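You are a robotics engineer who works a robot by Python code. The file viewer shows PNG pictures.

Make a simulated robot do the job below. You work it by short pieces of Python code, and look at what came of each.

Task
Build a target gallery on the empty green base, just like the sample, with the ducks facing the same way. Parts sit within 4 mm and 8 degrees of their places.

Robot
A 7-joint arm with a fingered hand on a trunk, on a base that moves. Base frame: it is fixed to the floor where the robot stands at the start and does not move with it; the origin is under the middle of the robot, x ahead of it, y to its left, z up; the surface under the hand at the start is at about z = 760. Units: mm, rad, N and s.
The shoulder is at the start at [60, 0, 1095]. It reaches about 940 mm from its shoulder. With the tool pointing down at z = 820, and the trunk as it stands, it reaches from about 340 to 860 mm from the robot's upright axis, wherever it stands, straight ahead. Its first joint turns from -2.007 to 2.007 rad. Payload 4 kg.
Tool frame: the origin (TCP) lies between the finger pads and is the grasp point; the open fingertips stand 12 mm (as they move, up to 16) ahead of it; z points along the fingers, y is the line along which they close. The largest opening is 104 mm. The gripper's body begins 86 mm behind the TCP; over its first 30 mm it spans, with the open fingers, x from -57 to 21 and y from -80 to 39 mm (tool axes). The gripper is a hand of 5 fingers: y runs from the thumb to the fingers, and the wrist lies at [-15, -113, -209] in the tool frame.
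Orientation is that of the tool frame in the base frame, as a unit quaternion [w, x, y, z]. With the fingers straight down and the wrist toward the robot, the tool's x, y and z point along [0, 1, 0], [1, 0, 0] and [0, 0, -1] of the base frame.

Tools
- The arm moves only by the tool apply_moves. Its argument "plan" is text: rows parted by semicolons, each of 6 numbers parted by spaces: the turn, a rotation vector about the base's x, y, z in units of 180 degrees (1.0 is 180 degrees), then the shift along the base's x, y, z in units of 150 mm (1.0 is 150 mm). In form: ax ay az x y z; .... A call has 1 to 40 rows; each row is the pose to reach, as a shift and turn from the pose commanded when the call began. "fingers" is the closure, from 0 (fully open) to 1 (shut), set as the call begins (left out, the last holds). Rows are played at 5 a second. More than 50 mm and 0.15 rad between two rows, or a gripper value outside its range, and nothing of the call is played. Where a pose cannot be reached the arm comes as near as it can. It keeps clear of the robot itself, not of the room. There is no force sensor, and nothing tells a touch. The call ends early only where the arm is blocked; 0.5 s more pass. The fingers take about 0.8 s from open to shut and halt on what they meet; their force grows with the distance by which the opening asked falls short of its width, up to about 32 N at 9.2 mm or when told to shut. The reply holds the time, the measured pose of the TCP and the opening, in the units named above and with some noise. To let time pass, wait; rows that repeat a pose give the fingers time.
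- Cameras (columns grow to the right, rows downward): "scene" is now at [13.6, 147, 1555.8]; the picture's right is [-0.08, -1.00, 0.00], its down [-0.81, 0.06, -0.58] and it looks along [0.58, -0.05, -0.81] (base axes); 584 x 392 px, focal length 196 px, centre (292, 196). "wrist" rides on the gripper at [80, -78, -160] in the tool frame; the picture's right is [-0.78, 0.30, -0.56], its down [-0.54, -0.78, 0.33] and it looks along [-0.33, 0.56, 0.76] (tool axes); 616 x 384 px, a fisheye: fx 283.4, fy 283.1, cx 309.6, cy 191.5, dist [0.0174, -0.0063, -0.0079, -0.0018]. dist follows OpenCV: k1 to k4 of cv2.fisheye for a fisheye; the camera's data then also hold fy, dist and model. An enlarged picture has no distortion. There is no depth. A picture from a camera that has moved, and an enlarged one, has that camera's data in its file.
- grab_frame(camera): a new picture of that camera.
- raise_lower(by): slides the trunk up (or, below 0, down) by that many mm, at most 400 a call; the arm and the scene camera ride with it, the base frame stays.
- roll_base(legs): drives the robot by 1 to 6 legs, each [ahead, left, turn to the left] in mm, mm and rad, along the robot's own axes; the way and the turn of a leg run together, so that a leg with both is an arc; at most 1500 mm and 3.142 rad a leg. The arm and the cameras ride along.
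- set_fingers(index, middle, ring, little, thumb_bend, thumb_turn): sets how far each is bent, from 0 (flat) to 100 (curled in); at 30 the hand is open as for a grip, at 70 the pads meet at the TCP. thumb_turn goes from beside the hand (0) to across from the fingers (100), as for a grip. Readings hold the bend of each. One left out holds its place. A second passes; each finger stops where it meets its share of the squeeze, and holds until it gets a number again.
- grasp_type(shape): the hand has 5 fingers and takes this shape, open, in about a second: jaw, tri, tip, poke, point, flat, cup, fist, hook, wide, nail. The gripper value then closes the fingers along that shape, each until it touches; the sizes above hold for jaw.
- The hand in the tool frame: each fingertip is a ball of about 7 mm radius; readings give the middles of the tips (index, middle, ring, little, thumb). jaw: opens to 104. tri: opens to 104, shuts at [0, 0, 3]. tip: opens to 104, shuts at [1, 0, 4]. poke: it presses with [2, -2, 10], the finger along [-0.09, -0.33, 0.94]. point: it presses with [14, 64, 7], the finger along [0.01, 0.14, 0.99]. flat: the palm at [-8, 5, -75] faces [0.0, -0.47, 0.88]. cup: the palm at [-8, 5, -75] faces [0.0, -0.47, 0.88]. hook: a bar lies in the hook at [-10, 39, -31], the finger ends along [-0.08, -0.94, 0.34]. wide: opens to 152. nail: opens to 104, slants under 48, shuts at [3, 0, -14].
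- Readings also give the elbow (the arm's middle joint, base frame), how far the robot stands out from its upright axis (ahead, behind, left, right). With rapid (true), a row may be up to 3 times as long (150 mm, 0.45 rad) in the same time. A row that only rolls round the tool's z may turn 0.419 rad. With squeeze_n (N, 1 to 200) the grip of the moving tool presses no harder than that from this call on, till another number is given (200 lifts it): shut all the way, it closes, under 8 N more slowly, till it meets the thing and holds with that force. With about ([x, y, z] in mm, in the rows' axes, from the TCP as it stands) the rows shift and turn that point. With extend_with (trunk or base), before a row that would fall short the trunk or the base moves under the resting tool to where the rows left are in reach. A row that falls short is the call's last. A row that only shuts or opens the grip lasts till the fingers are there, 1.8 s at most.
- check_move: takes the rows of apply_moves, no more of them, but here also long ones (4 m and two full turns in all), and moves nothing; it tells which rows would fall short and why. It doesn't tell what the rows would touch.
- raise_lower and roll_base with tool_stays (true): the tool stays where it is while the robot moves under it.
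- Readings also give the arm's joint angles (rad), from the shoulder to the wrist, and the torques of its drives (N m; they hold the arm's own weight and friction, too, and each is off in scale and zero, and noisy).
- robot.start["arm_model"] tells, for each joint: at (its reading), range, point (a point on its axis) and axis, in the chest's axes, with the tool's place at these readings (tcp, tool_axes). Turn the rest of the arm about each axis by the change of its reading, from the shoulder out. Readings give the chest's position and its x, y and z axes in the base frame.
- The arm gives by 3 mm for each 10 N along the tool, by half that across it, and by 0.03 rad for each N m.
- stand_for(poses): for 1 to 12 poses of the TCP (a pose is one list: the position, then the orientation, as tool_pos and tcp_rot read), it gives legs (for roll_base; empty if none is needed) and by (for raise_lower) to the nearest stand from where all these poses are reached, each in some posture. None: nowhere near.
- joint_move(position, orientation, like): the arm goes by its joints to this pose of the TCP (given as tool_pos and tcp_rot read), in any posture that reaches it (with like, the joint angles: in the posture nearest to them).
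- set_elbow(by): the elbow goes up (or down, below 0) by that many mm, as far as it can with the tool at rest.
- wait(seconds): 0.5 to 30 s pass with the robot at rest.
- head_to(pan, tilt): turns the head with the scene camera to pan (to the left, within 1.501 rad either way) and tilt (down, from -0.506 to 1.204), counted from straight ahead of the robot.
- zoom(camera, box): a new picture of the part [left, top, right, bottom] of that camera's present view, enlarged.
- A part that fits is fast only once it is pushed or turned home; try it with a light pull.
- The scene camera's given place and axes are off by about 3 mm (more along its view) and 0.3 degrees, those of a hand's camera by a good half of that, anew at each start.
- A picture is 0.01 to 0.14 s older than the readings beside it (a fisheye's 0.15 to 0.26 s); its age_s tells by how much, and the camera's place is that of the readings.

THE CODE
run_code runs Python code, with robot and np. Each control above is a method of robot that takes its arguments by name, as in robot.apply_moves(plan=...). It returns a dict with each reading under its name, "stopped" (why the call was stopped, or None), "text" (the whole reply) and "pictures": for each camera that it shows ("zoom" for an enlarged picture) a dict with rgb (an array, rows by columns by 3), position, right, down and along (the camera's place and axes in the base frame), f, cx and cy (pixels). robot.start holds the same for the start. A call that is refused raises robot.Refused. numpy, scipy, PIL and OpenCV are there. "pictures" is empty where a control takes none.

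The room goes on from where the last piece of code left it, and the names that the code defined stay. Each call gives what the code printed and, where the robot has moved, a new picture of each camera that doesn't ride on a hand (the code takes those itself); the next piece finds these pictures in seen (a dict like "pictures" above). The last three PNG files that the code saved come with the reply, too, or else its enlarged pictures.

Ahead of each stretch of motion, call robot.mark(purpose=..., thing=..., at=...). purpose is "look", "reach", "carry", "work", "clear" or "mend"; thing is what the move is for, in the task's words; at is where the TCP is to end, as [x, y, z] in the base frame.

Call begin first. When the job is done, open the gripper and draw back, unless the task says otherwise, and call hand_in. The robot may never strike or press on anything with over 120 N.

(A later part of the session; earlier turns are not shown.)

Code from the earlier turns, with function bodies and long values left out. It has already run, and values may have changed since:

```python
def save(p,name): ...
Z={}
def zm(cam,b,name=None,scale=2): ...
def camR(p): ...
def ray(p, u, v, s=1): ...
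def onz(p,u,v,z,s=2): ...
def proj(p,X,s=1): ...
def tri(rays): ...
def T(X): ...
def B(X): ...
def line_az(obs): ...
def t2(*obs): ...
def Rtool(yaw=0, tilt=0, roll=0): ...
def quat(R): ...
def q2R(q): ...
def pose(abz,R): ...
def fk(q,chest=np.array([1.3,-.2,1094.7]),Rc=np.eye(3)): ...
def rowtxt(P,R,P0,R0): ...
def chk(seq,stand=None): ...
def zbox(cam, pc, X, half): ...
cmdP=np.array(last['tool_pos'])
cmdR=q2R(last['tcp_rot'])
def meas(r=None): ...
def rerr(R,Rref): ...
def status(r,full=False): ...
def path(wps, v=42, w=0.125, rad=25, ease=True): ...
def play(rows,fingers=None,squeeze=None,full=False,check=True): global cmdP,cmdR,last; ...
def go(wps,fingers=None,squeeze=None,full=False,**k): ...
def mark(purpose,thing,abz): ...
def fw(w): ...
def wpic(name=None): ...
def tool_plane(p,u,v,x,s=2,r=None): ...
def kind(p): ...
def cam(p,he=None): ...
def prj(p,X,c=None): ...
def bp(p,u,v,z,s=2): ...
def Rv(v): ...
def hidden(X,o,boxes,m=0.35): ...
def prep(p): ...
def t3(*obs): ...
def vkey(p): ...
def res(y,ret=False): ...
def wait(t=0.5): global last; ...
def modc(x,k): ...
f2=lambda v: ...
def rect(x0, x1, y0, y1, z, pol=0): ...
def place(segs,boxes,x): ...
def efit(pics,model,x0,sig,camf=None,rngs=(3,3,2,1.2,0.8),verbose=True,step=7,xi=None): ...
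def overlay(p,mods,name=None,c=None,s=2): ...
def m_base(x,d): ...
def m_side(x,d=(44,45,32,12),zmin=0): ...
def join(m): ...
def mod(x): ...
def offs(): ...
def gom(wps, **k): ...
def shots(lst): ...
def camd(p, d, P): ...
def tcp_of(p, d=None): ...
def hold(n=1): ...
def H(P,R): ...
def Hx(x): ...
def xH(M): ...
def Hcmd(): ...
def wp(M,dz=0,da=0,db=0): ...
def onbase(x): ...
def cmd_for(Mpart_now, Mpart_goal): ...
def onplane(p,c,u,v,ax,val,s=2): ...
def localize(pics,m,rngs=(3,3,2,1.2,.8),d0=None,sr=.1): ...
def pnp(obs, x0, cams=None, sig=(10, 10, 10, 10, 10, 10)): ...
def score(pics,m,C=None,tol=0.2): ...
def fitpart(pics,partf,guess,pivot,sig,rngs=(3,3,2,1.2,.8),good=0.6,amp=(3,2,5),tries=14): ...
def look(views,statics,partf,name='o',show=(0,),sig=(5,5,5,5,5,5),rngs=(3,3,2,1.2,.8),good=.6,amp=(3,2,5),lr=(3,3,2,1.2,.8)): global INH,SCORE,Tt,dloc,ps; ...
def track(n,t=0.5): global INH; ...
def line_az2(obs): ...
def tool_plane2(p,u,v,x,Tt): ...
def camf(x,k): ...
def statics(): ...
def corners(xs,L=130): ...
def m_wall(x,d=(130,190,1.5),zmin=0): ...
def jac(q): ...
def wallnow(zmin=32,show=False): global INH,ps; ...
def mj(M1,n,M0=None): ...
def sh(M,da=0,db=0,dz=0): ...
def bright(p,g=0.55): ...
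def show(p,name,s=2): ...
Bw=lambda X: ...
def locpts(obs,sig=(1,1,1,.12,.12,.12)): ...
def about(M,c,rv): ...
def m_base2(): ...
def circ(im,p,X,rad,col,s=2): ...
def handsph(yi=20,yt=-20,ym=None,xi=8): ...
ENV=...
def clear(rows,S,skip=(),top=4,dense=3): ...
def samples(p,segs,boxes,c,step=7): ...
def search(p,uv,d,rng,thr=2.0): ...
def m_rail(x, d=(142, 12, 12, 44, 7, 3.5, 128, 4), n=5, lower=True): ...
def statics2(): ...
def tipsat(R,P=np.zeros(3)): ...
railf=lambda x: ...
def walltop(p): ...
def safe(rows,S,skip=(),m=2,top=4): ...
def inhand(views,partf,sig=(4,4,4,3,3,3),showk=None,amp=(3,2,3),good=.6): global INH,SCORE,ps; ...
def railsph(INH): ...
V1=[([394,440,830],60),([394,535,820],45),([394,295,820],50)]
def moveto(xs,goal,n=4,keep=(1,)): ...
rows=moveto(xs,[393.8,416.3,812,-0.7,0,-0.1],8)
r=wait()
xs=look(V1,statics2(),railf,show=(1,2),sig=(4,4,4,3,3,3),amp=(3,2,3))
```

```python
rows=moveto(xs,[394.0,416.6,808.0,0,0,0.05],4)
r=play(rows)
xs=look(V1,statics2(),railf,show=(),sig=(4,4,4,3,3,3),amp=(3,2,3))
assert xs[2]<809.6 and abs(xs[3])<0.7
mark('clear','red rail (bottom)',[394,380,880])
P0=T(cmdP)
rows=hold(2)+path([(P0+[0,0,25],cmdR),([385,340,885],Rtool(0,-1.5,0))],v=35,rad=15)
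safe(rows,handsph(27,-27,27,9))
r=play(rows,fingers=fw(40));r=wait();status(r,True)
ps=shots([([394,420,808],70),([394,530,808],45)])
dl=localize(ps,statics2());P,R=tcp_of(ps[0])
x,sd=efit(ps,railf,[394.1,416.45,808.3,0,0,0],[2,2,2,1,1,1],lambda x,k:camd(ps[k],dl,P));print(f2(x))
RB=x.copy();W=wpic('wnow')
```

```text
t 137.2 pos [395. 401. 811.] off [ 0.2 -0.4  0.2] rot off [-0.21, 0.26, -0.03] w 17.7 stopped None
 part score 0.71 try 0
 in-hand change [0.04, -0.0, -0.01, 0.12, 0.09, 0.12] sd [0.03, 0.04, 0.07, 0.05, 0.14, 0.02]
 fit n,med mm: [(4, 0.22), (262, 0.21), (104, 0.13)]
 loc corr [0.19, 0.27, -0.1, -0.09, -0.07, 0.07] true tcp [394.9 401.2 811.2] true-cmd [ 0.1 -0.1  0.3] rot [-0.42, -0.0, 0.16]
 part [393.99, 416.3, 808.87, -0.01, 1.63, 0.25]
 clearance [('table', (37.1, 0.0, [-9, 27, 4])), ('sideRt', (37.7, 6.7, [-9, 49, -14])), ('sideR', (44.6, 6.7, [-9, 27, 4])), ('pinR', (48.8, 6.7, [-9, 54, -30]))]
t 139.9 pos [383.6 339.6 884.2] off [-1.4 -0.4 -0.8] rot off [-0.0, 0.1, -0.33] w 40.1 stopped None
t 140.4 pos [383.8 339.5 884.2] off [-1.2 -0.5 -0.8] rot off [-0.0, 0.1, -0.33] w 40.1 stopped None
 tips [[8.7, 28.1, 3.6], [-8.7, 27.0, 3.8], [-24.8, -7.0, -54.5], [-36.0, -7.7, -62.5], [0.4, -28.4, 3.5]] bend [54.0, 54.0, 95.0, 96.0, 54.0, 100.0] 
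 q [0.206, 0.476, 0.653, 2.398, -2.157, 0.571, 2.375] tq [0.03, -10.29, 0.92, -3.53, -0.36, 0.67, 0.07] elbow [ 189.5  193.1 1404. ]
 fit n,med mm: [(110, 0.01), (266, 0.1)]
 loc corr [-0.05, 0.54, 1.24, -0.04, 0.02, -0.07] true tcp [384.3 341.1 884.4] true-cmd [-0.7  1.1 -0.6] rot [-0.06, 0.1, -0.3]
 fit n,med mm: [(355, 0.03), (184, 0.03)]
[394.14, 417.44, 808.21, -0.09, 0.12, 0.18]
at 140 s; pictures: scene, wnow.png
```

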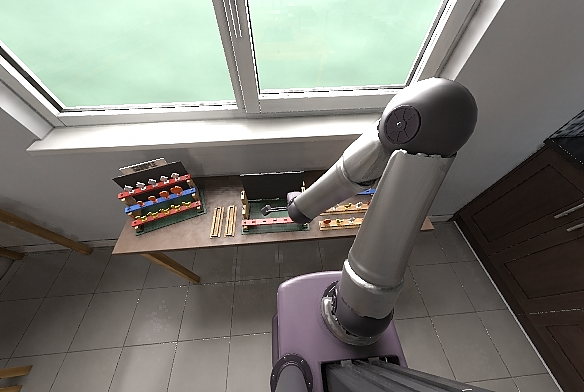

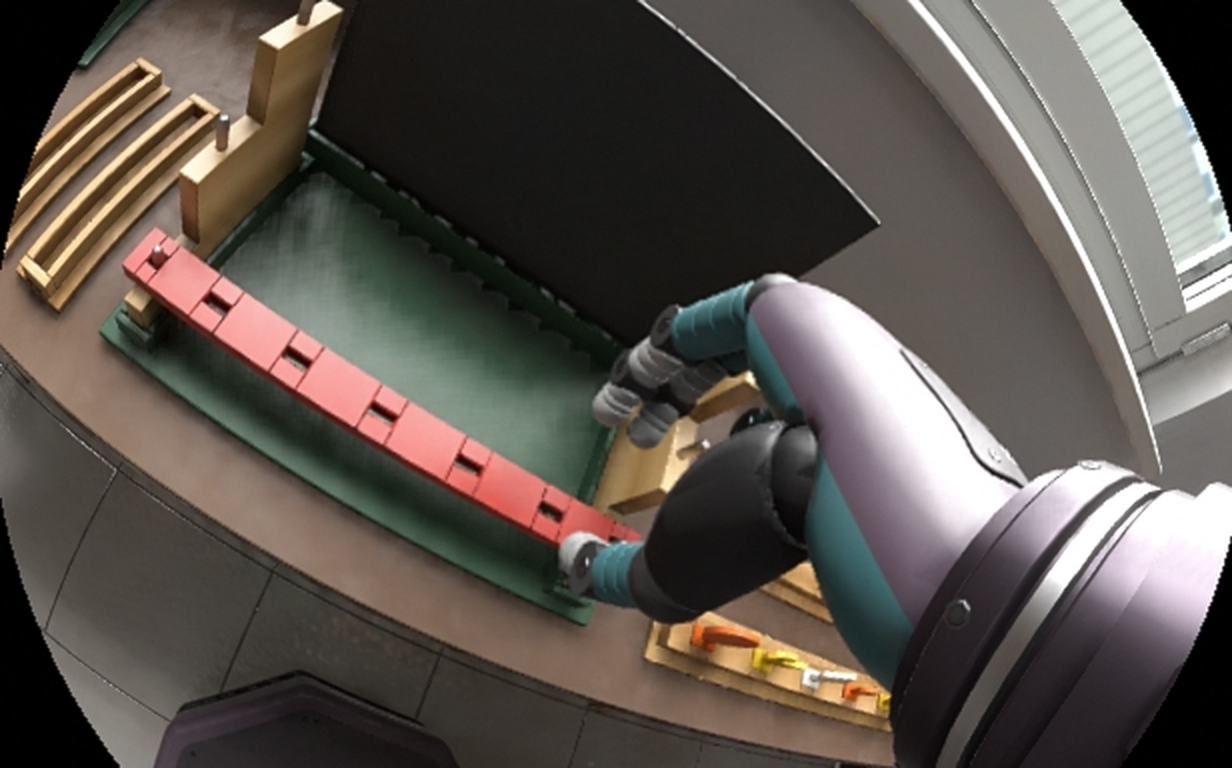

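```python
S_=robot.grab_frame(camera='scene')['pictures']['scene']
p=zm('scene',[105,152,215,240],'samp2')
ps=shots([([378,150,795],40)]);show(ps[0],'rk1');Z['rk1']=ps[0]
show(Z['A_r1'],'A_r1')
print({k:(v['rgb'].shape,np.round(T(v['position']))) for k,v in Z.items()})
```

```text
{'sample': ((392, 584, 3), array([ -36.,  143., 1556.])), 'base': ((392, 584, 3), array([ -36.,  143., 1556.])), 'parts': ((392, 584, 3), array([ -36.,  143., 1556.])), 's1': ((392, 584, 3), array([ -36.,  143., 1556.])), 's2': ((392, 584, 3), array([ -36.,  143., 1556.])), 's3': ((392, 584, 3), array([ -36.,  143., 1556.])), 's4': ((392, 584, 3), array([ -36.,  143., 1556.])), 's5': ((392, 584, 3), array([ -36.,  143., 1556.])), 's6': ((392, 584, 3), array([ -36.,  143., 1556.])), 's7': ((392, 584, 3), array([ -36.,  143., 1556.])), 'w1': ((616, 616, 3), array([ 384.,   70., 1222.])), 'w2': ((616, 616, 3), array([ 384.,   70., 1222.])), 'w3': ((616, 616, 3), array([ 384.,   70., 1222.])), 'w4': ((616, 616, 3), array([ 384.,   70., 1222.])), 'w5': ((616, 616, 3), array([ 384.,   70., 1222.])), 'A_bl': ((616, 616, 3), array([ 384.,   70., 1222.])), 'A_br': ((616, 616, 3), array([ 384.,   70., 1222.])), 'A_blue': ((616, 616, 3), array([ 384.,   70., 1222.])), 'A_blue2': ((616, 616, 3), array([ 384.,   70., 1222.])), 'A_r1': ((616, 616, 3), array([ 384.,   70., 1222.])), 'A_r2': ((616, 616, 3), array([ 384.,   70., 1222.])), 'A_r3': ((616, 616, 3), array([ 384.,   70., 1222.])), 'A_r4': ((616, 616, 3), array([ 384.,   70., 1222.])), 'A_red': ((616, 616, 3), array([ 384.,   70., 1222.])), 'A_side': ((616, 616, 3), array([ 384.,   70., 1222.])), 't1': ((392, 584, 3), array([ -17.,  373., 1556.])), 't2': ((392, 584, 3), array([ -17.,  373., 1556.])), 't3': ((392, 584, 3), array([ -17.,  373., 1556.])),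 't4': ((392, 584, 3), array([ -17.,  373., 1556.])), 'B_br': ((616, 616, 3), array([ 356.,  165., 1221.])), 'B_bl': ((616, 616, 3), array([ 356.,  165., 1221.])), 'wf': ((384, 616, 3), array([574., 316., 969.])), 'C_side': ((616, 616, 3), array([ 385.,  539., 1113.])), 'C_sc': ((392, 584, 3), array([ -15.,  375., 1555.])), 'C_f': ((616, 616, 3), array([ 385.,  539., 1113.])), 'C_b': ((616, 616, 3), array([ 385.,  539., 1113.])), 'C_s': ((616, 616, 3), array([ 385.,  539., 1113.])), 'C_side2': ((616, 616, 3), array([ 385.,  539., 1113.])), 'C_s2': ((616, 616, 3), array([ 385.,  539., 1113.])), 'g1': ((616, 616, 3), array([ 470.,  342., 1158.])), 'g2': ((392, 584, 3), array([ -16.,  375., 1556.])), 'rackview': ((616, 616, 3), array([ 394.,  202., 1057.])), 'samp': ((616, 616, 3), array([ 385.,  595., 1066.])), 'samp2': ((392, 584, 3), array([ -16.,  374., 1556.])), 'sill2': ((616, 616, 3), array([ 407.,  459., 1040.])), 'hand1': ((392, 584, 3), array([ -15.,  374., 1555.])), 'h1': ((616, 616, 3), array([ 441.,  499., 1133.])), 'h2': ((616, 616, 3), array([ 505.,  482., 1135.])), 'k0': ((616, 616, 3), array([ 470.,  342., 1158.])), 'k1': ((616, 616, 3), array([ 470.,  342., 1158.])), 'k2': ((616, 616, 3), array([ 437.,  497., 1128.])), 'sr1': ((392, 584, 3), array([ -16.,  374., 1556.])), 'sr2': ((616, 616, 3), array([ 470.,  342., 1158.])), 'wnow': ((384, 616, 3), array([ 304.,  421., 1041.])), 'snow': ((392, 584, 3), array([ -15.,  373., 1556.])), 'snow2': ((392, 584, 3), array([ -15.,  373., 1556.])), 'g0': ((616, 616, 3), array([591., 320., 948.])), 'snow_b': ((392, 584, 3), array([ -15.,  374., 1556.])), 'rk1': ((616, 616, 3), array([ 304.,  421., 1041.]))}
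at 140 s; pictures: samp2.png, rk1.png, A_r1.png
```

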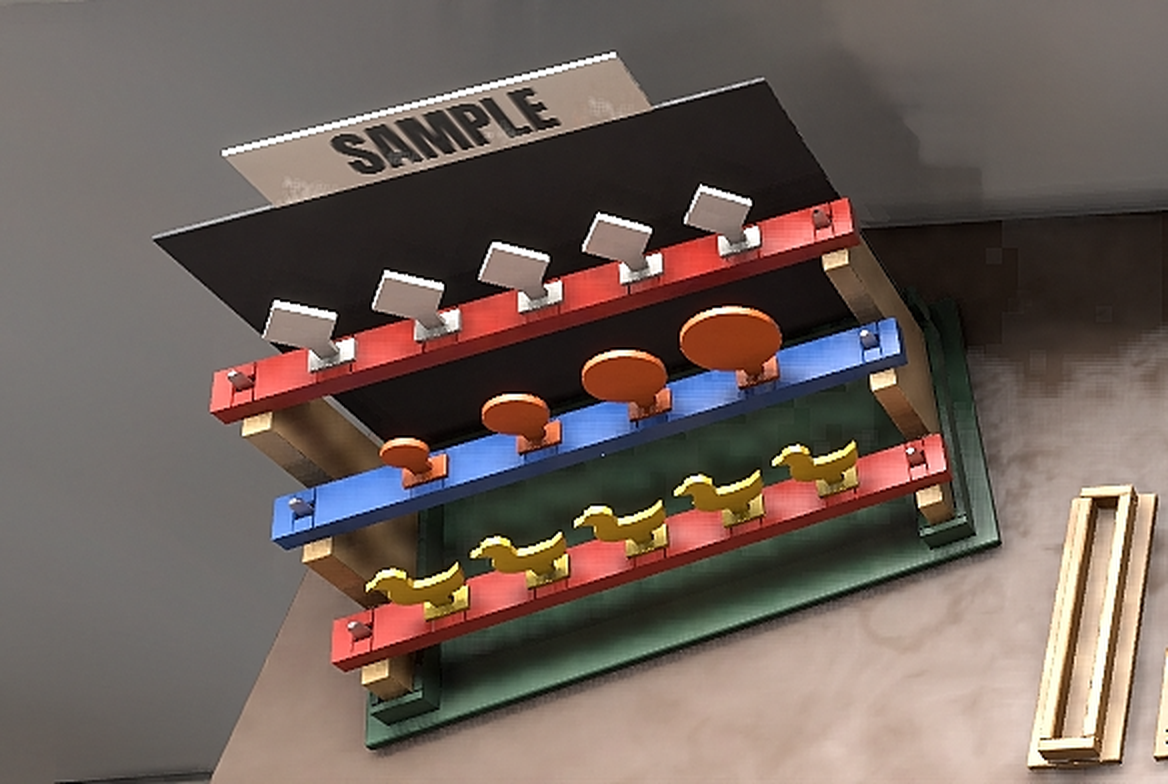

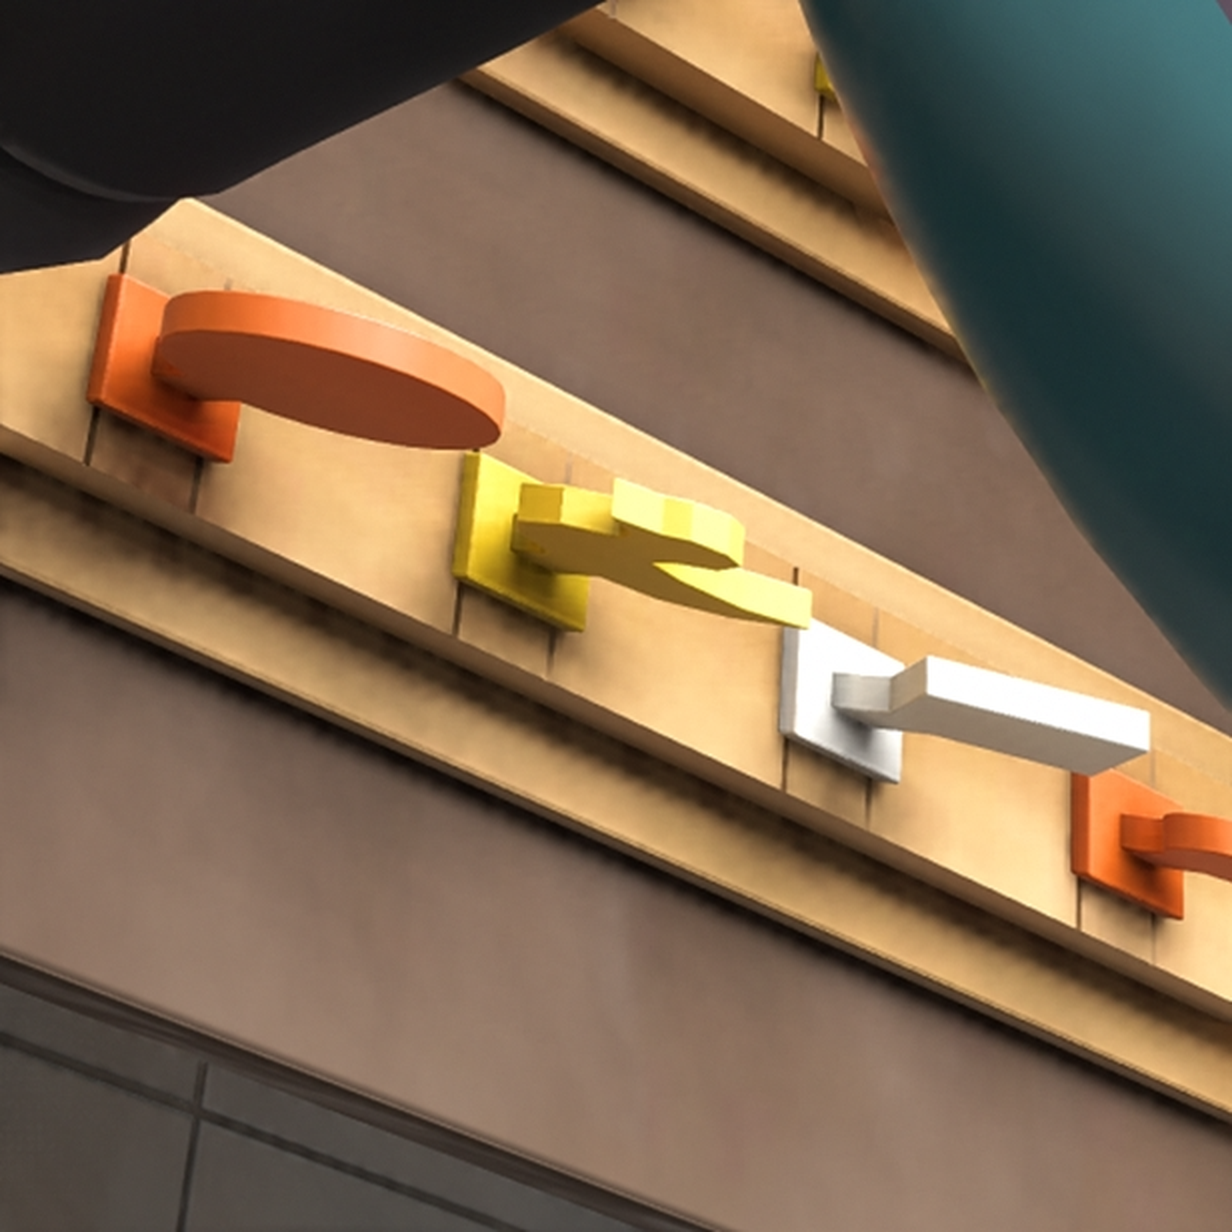

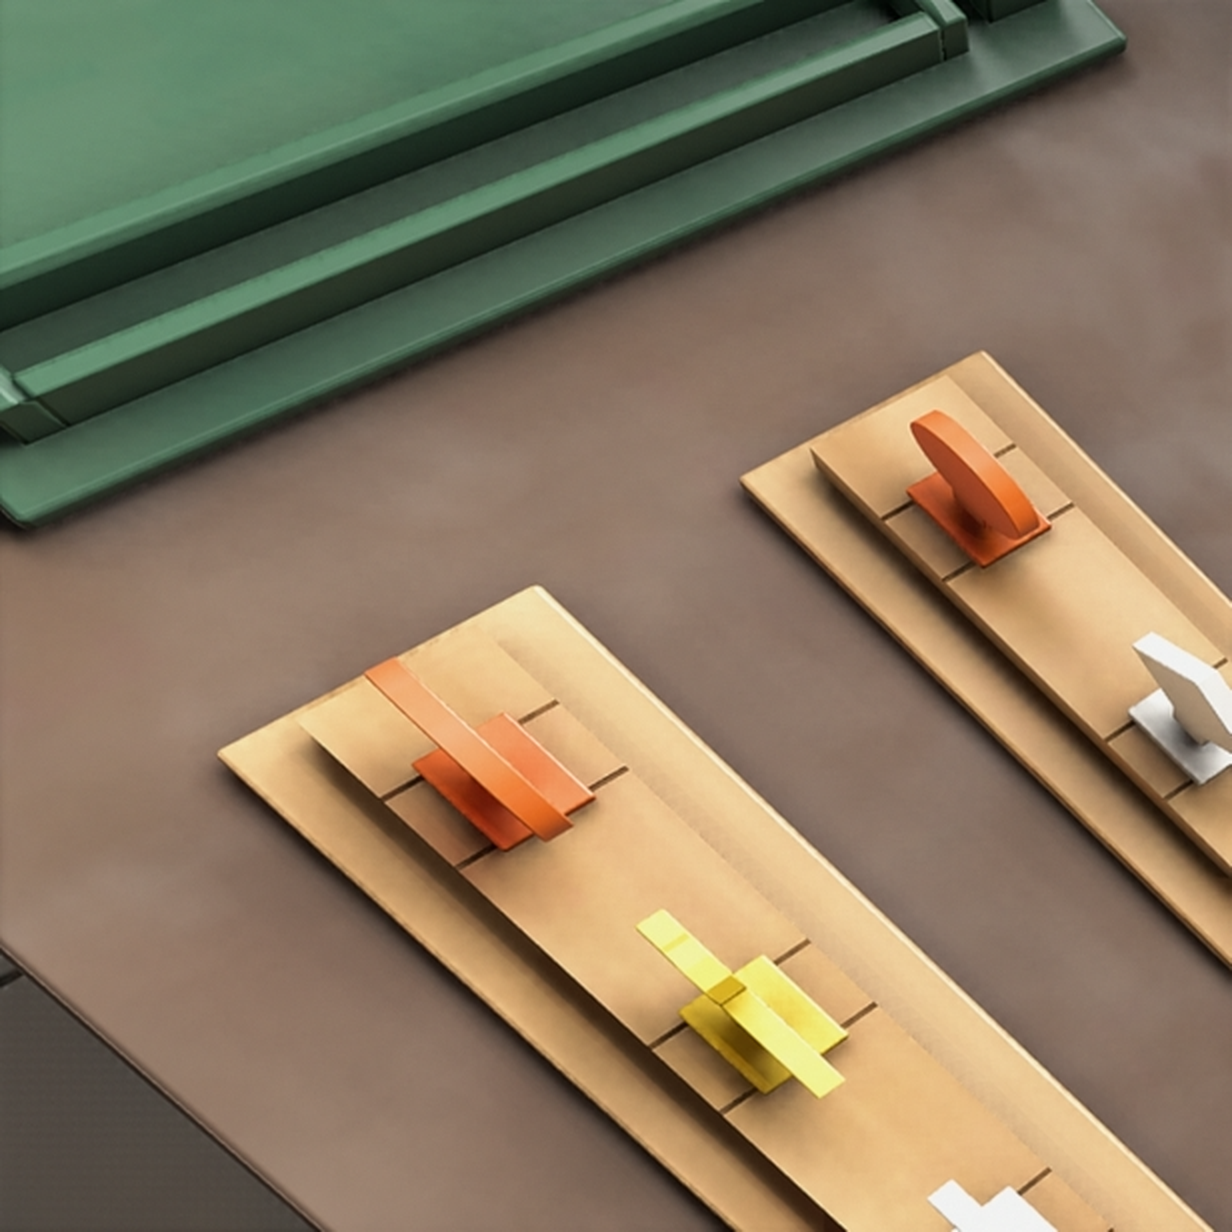

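```python
A=Z['A_r1'];K=Z['rk1'];cK=camd(K,dl,tcp_of(K)[0])
def tri2(obs):
    M=np.zeros((3,3));v=np.zeros(3);rays=[]
    for p,c,(u,w) in obs:
        R,o=c;d=R@np.array([(u/2-p['cx'])/p['f'],(w/2-p['cy'])/p['f'],1]);d/=np.linalg.norm(d);Q=np.eye(3)-np.outer(d,d);M+=Q;v+=Q@o;rays.append((Q,o))
    X=np.linalg.solve(M,v);return X,max(np.linalg.norm(Q@(X-o)) for Q,o in rays)
for n,a_,k_ in [('disc FL',(413,764),(88,400)),('disc BL',(506,714),(111,276)),('disc FR',(503,848),(233,460)),('duck FL',(679,1012),(455,575)),('duck BL',(765,956),(468,452)),('duck FR',(765,1091),(585,630)),
  ('g1',(383,798),(86,466)),('g2',(457,866),(192,513)),('g3',(651,1046),(456,637)),('g4',(722,1113),(549,678)),('g3b',(876,1005),(570,452)),('tail F',(822,1098),(808,628)),('tail B',(844,1080),(812,590)),('beak F',(637,926),(612,518)),('beak B',(661,910),(614,479))]:
    X,e=tri2([(A,cam(A),a_),(K,cK,k_)]);print(n,X,round(e,2))
show(Z['A_r2'],'A_r2');show(Z['rackview'],'rackview');show(Z['samp'],'samp')
```

```text
disc FL [371.3 202.6 778.7] 0.08
disc BL [383.8 202.5 778.6] 0.13
disc FR [371.6 183.7 780.9] 0.23
duck FL [371.8 147.4 778.9] 0.13
duck BL [384.5 147.4 778.6] 0.16
duck FR [372.1 128.8 781.2] 0.12
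g1 [365.7 200.4 777.8] 0.07
g2 [365.9 185.5 778.1] 0.01
g3 [366.3 145.4 778.2] 0.0
g4 [366.5 130.3 778.1] 0.2
g3b [390.1 130.5 777.9] 0.2
tail F [376.7 120.  803.6] 0.1
tail B [380.3 120.2 804.1] 0.25
beak F [376.2 156.5 807.9] 0.01
beak B [379.7 156.7 807.9] 0.2
at 140 s; pictures: A_r2.png, rackview.png, samp.png
```

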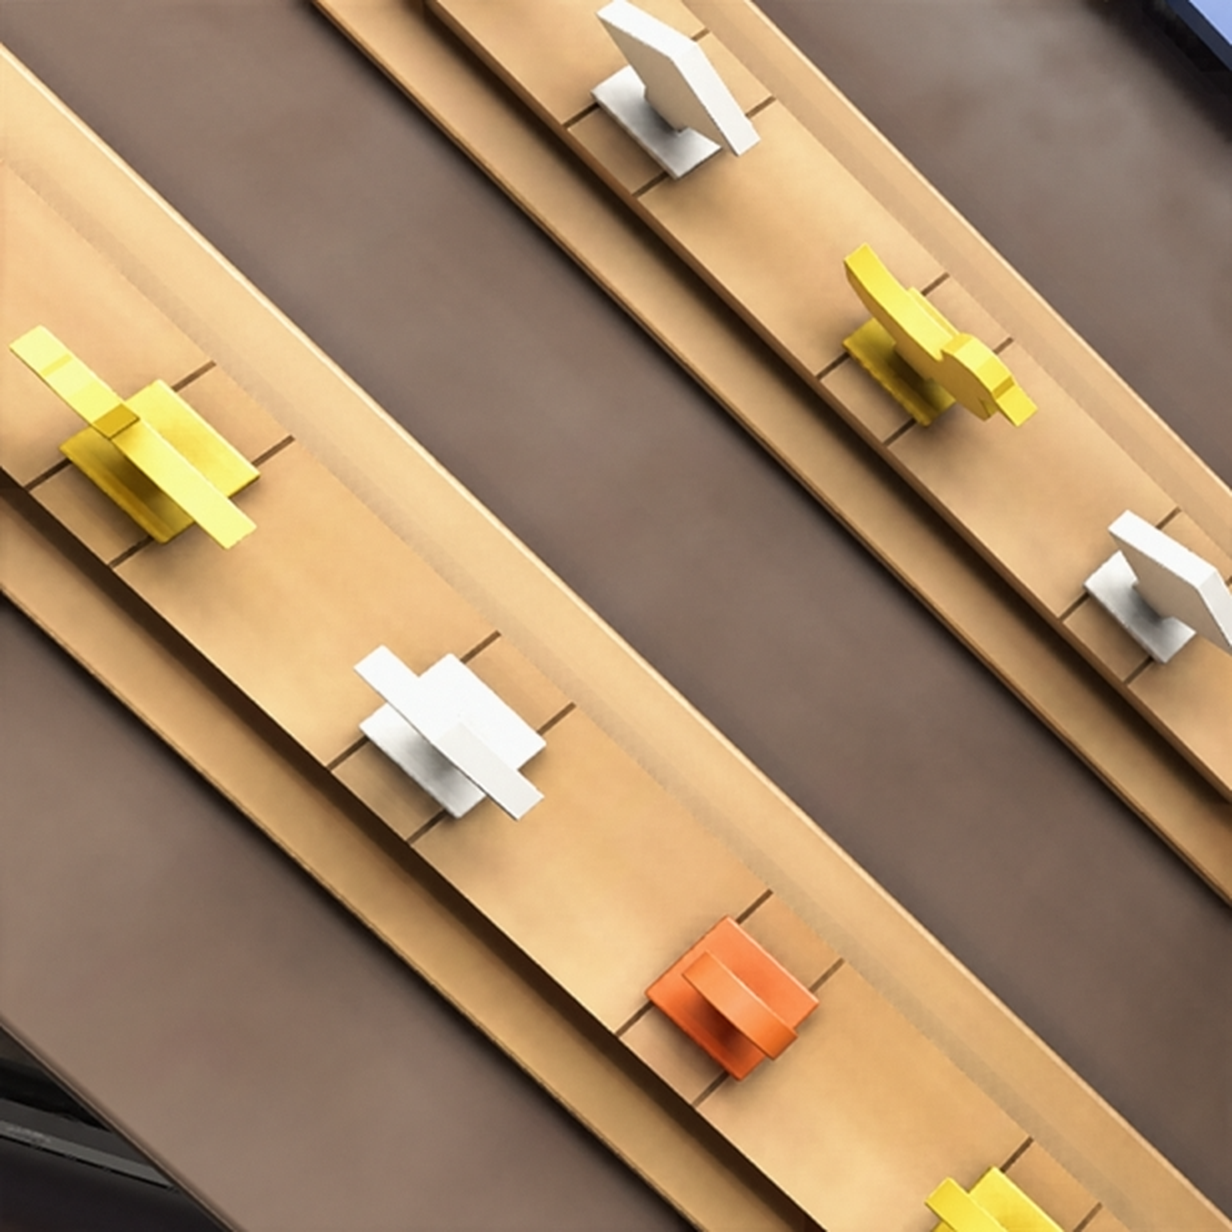

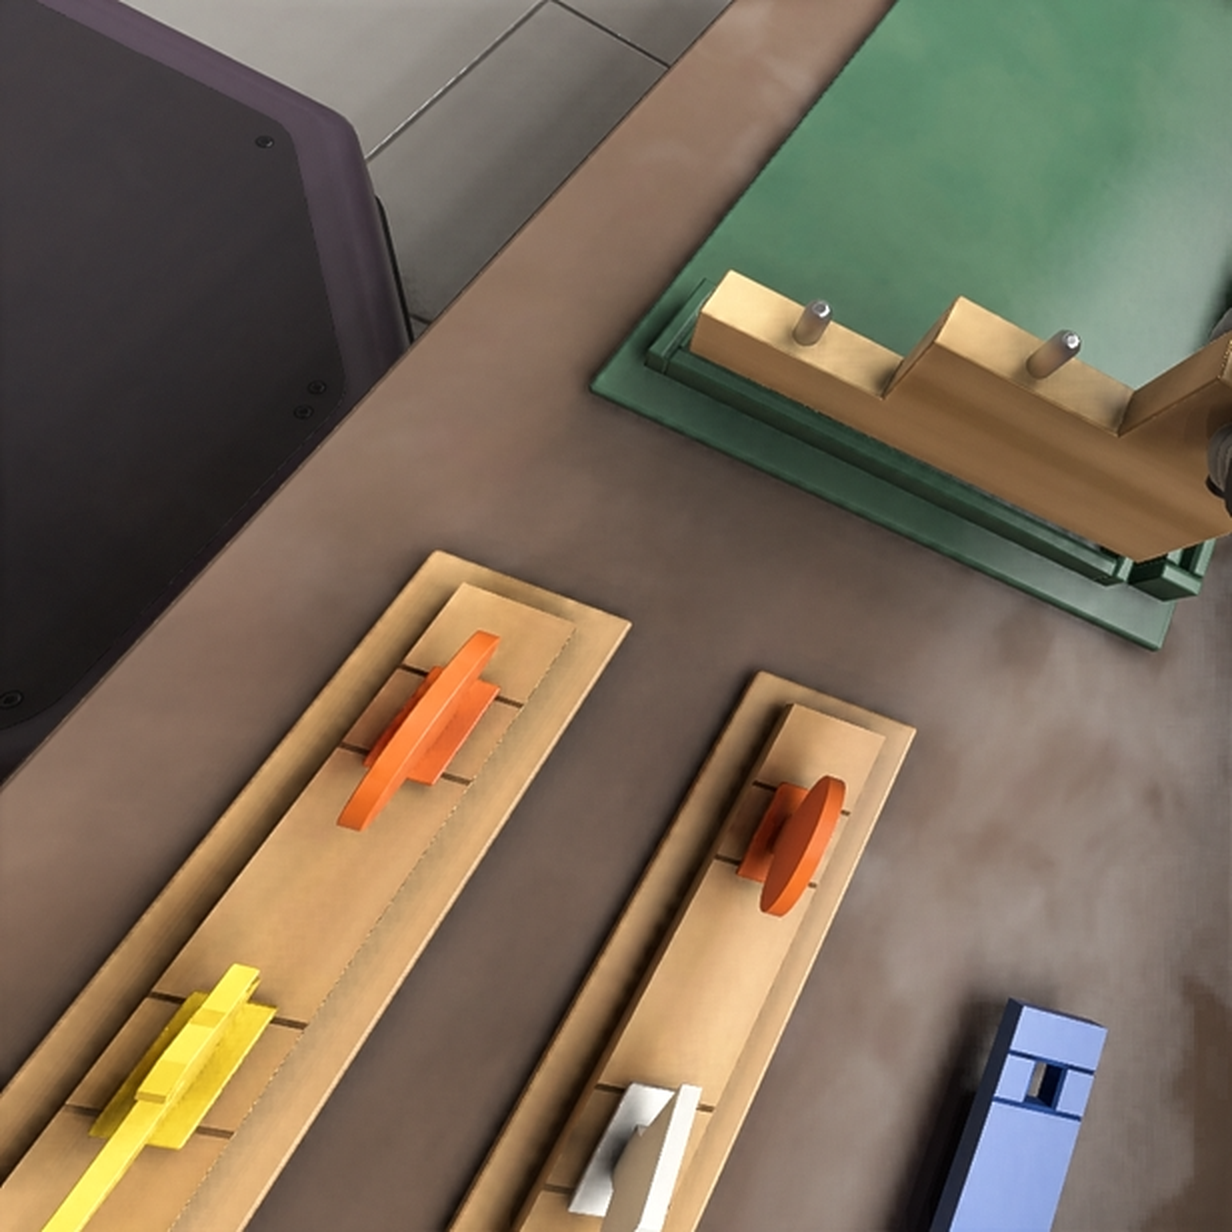

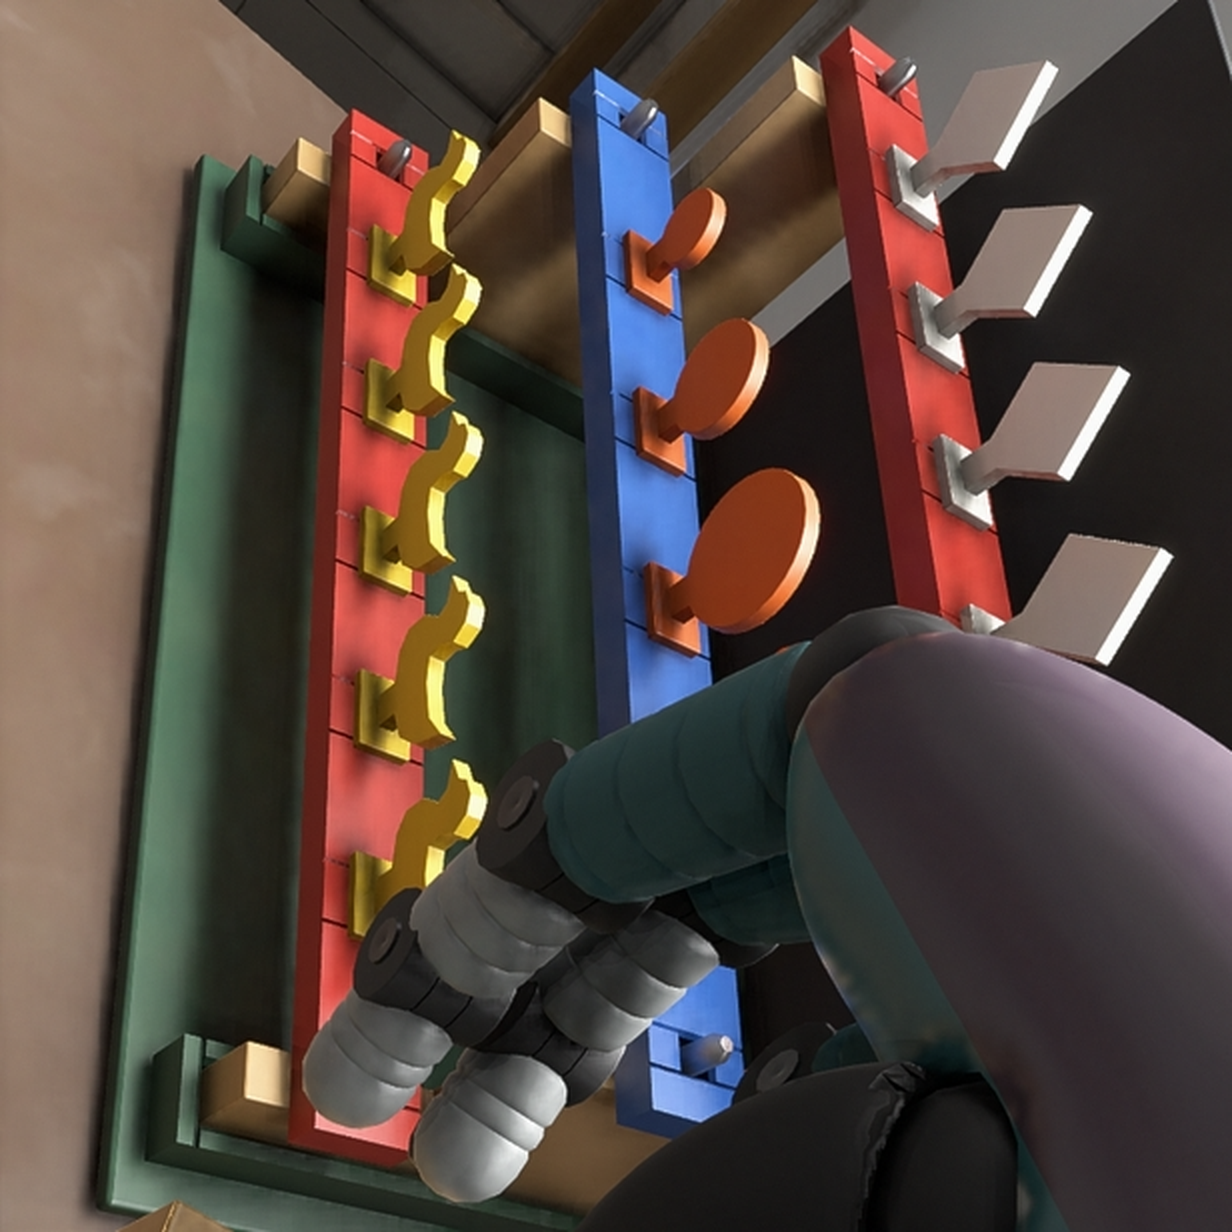

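```python
def m_rack(x,d):
    L,w,h,pt,sl_,PL,PW,PT=d
    S=rect(-w,w,-L,L,0)+rect(-w,w,-L,L,-h)+rect(-PW,PW,-PL,PL,-h)+rect(-PW,PW,-PL,PL,-h-PT)
    for i in range(7):
        c=(i-3)*pt
        for y in (c-sl_,c+sl_):
            for s in (-1,1): p0=(s*7.2,y,-.25);S.append((p0,(s*w,y,-.25),p0))
    return place(S,[((-w,-L,-h),(w,L,0)),((-PW,-PL,-h-PT),(PW,PL,-h))],x)
RV=Z['rackview']
for n,p,pts in [('A',A,[(299,722),(490,622),(218,752),(538,586),(812,449),(948,376),(741,478),(983,351),(883,518),(943,579),(1016,446)])]:
    for uv in pts: print(uv,onplane(p,cam(p),*uv,2,778),onplane(p,cam(p),*uv,2,765.5))
```

```text
(299, 722) [365.4 216.8 778. ] [365.  220.9 765.5]
(490, 622) [390.7 216.9 778. ] [390.9 221.1 765.5]
(218, 752) [356.5 218.4 778. ] [355.8 222.6 765.5]
(538, 586) [398.5 218.5 778. ] [398.9 222.7 765.5]
(812, 449) [440.2 217.9 778. ] [441.9 222.  765.5]
(948, 376) [464.1 218.3 778. ] [466.4 222.5 765.5]
(741, 478) [429.4 219.1 778. ] [430.8 223.2 765.5]
(983, 351) [471.3 219.4 778. ] [473.9 223.6 765.5]
(883, 518) [440.6 201.1 778. ] [442.2 204.8 765.5]
(943, 579) [440.5 186.3 778. ] [442.2 189.6 765.5]
(1016, 446) [464.2 200.9 778. ] [466.5 204.6 765.5]
at 140 s; pictures: none, as the robot has not moved
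```

```python
pics=[Z['A_r1'],Z['A_r2'],Z['A_r3'],Z['A_r4'],K,RV]
def camf(x,k):
    if k==4: return cK
    if k==5: return camd(RV,np.r_[x[-3:],0,0,0],np.zeros(3))
    return cam(pics[k])
def mod(x): return join([m_rack([x[0],x[1],x[4],0,0,x[2]],x[7:15]),m_rack([x[3],x[5],x[4],0,0,x[6]],x[7:15])])
x0=[379.6,28,0.6,453.2,778,29,0.3,189,12,12,55,7.4,194,21.5,3,0,0,0]
x,sd=efit(pics,mod,x0,[2,2,1,2,1.5,2,1,2,.3,2,.3,.3,2,1,1,1.5,1.5,1.5],camf,rngs=(2.5,2,1.5,1,.8));print(f2(x),f2(sd))
RKD=x[7:15].copy();RKF=np.array([x[0],x[1],x[4],0,0,x[2]]);RKB=np.array([x[3],x[5],x[4],0,0,x[6]])
overlay(pics[2],[mod(x)],'o0');overlay(pics[3],[mod(x)],'o1');overlay(pics[4],[mod(x)],'o2',cK)
```

```text
fit n,med mm: [(641, 0.04), (982, 0.07), (1042, 0.08), (702, 0.09), (606, 0.05), (832, 0.04)]
[379.14, 28.05, 0.56, 453.95, 778.87, 28.77, 0.61, 189.41, 12.0, 10.81, 54.85, 7.46, 194.07, 21.78, 0.02, 0.32, 0.59, 0.73] [0.01, 0.02, 0.0, 0.01, 0.06, 0.03, 0.0, 0.05, 0.01, 0.07, 0.01, 0.02, 0.04, 0.01, 0.07, 0.02, 0.05, 0.11]
at 140 s; pictures: o0.png, o1.png, o2.png
```

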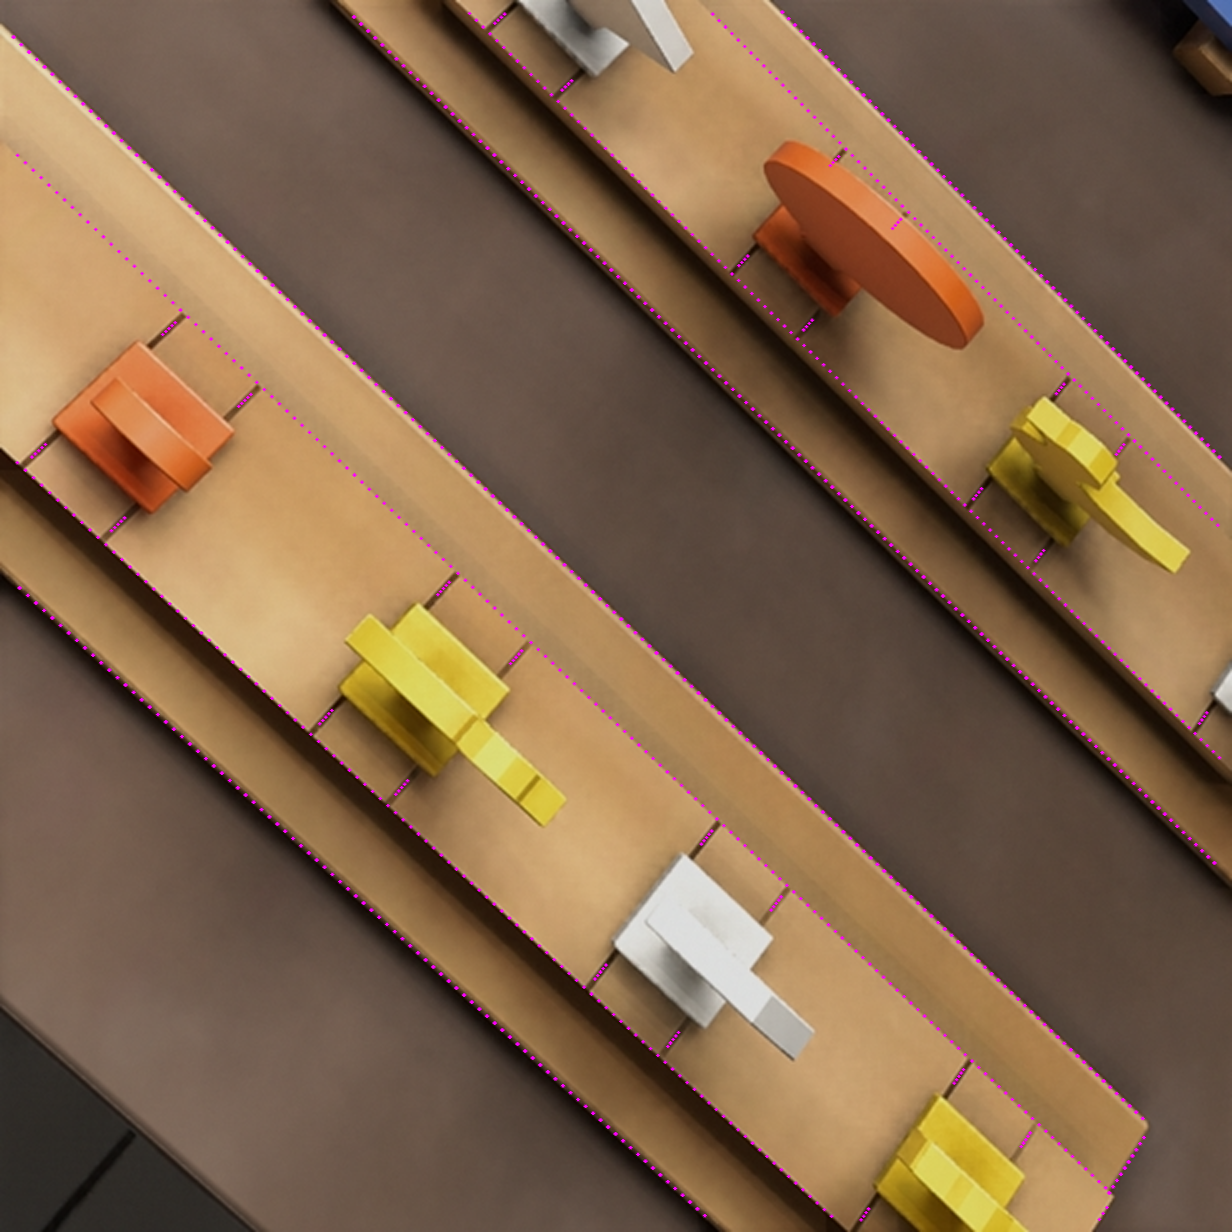

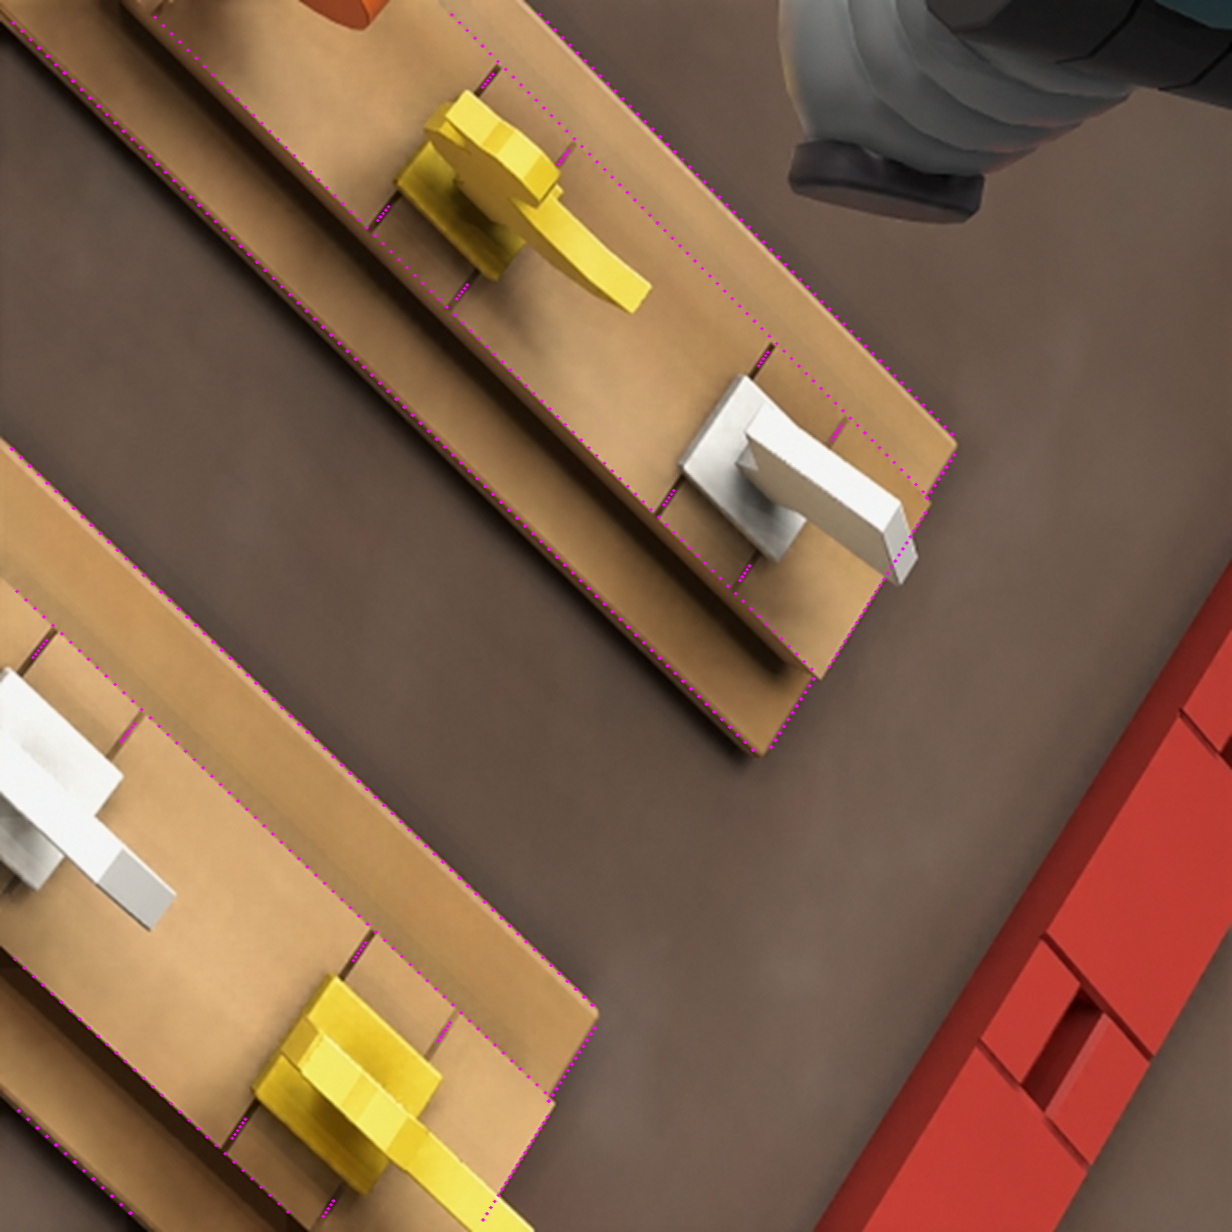

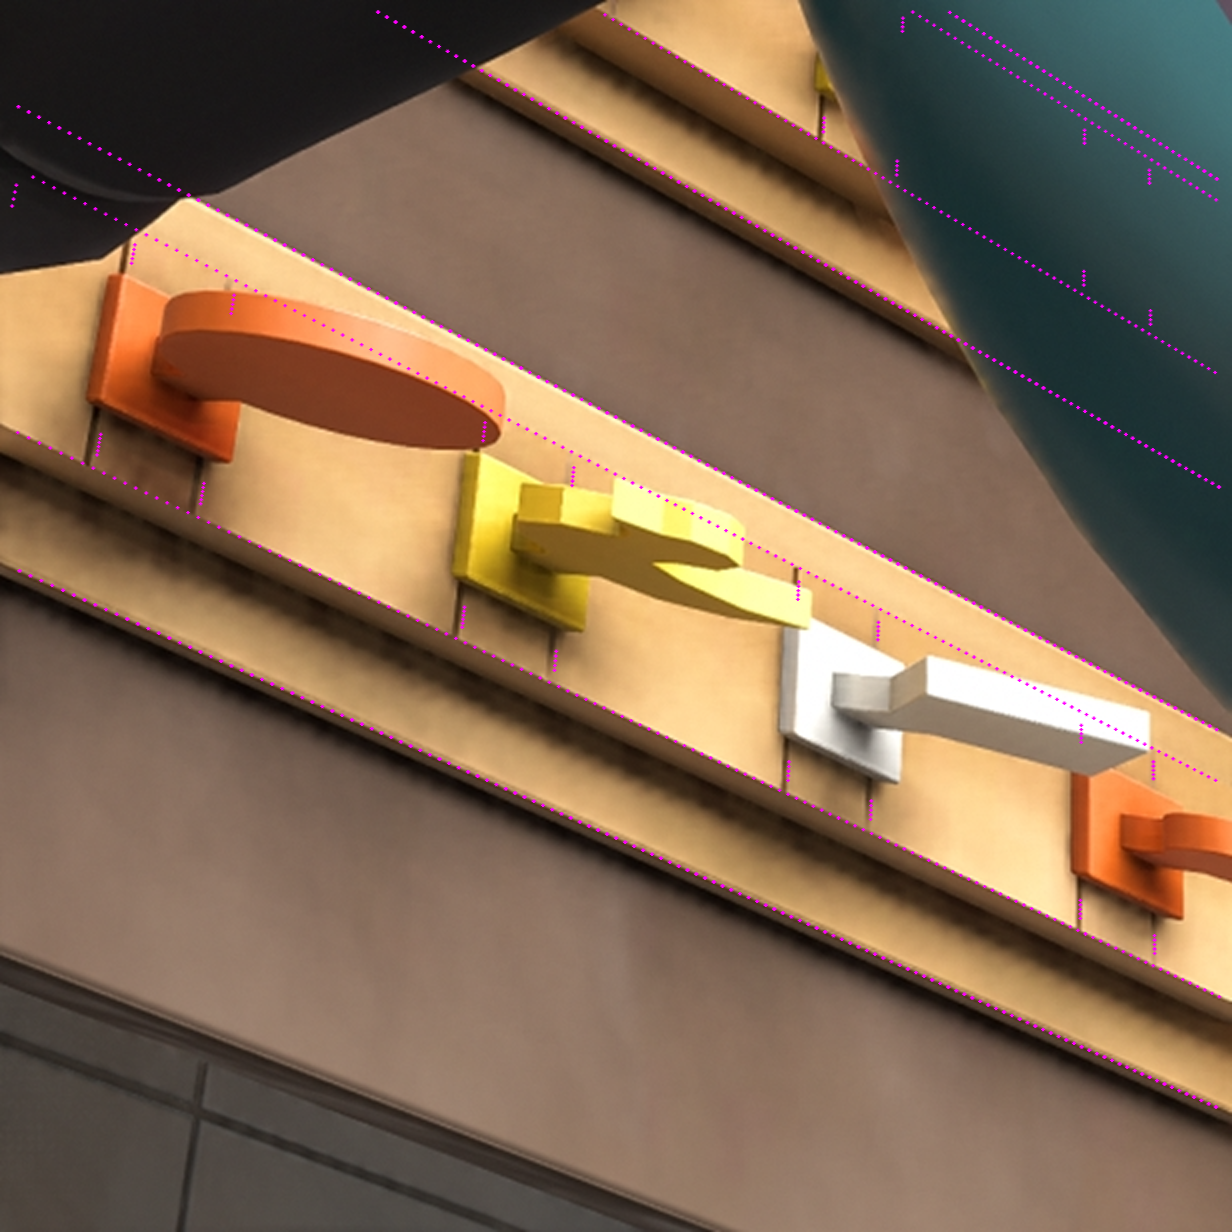

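```python
RKF=np.array([379.15,28.05,778.3,0,0,0.58]);RKB=np.array([454.05,28.8,778.3,0,0,0.6]);RKD[3]=55.0;RKD[2]=12;RKD[7]=3.0;RKD[0]=189.8;RKD[5]=194.5
def rslot(RK,i): return xH(Hx(RK)@H([0,165-55*i,0],np.eye(3)))
ENV['railB']=([382,275,798],[406.2,558,808.4]);ENV['pinR1']=([391,285,798],[397,291.5,815]);ENV['pinR2']=([435,285,843],[441,291.5,860.5]);ENV['pinL2']=([435,541,843],[441,547.5,860.5]);ENV['pinL1']=([391,541,798],[397,547.5,815])
ENV['rackB']=([432,-166,760],[476,224,778.5]);ENV['rackF']=([356,-167,760],[402,223,778.5])
del ENV['rackBt'],ENV['rackFt']
KIND={'F':['c3','dL','w','c1','dR','w','dL'],'B':['c2','w','dR','w','c4','dL','w']}
HT={'c1':(10,27),'c2':(13,33),'c3':(17,40),'c4':(20,47),'dL':(19,35),'dR':(19,35),'w':(16,40)}
def addenv(name,x,k): w,h=HT[k];ENV[name]=([x[0]-3,x[1]-w,x[2]],[x[0]+3,x[1]+w,x[2]+h])
for s_,RK in (('F',RKF),('B',RKB)):
    for i in range(7): addenv(s_+str(i),rslot(RK,i),KIND[s_][i])
def tipsph(w):
    y=w/2+7;S=handsph(y,-y,None,0);S[:,1]=np.where((S[:,1]>30)&(S[:,0]>-5)&(S[:,2]>-60),np.minimum(S[:,1],np.interp(y,[8,25,59],[34,39.5,58])),S[:,1]);return S
xr=rslot(RKF,1);print(xr)
mark('reach','duck',[xr[0],xr[1],796])
r=robot.grasp_type(shape='tip');last=r
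RT=Rtool(0.6,-2.5,0)
rows=path([([380,235,880],RT),([xr[0],xr[1],826],RT)],v=40,rad=40)
safe(rows,tipsph(20))
r=play(rows,fingers=fw(20));r=wait();status(r,True);print(r['stands out'])
ps=shots([([xr[0],xr[1],795],32),([xr[0],xr[1]+10,785],80)]);show(ps[0],'d1');show(ps[1],'d1w')
```

```text
[378.  138.  778.3   0.    0.    0.6]
 clearance [('F1', (9.5, 7.7, [0, -17, 3])), ('F0', (18.5, 5.7, [0, -17, 3])), ('pinR2', (30.4, 2.0, [1, 26, -5])), ('sideR', (30.6, 2.0, [0, 17, 4]))]
t 144.2 pos [374.4 136.4 825.8] off [-3.7 -1.6 -0.2] rot off [-0.06, -0.14, 0.21] w 20.4 stopped None
t 144.7 pos [374.3 136.6 825.7] off [-3.7 -1.5 -0.3] rot off [-0.06, -0.14, 0.21] w 20.4 stopped None
 tips [[0.2, 16.4, 3.8], [-9.3, -4.6, -46.5], [-24.9, -6.7, -55.7], [-36.1, -7.3, -61.8], [-0.3, -17.8, 2.7]] bend [62.0, 93.0, 95.0, 96.0, 62.0, 100.0] 
 q [1.243, 0.885, 0.836, 2.402, -2.862, 0.504, 2.047] tq [0.26, -12.63, 3.04, -0.81, -0.4, 0.38, 0.03] elbow [ 118.4  -33.  1316.9]
[446.0, 276.0, 276.0, 340.0]
at 145 s; pictures: scene, d1.png, d1w.png
```

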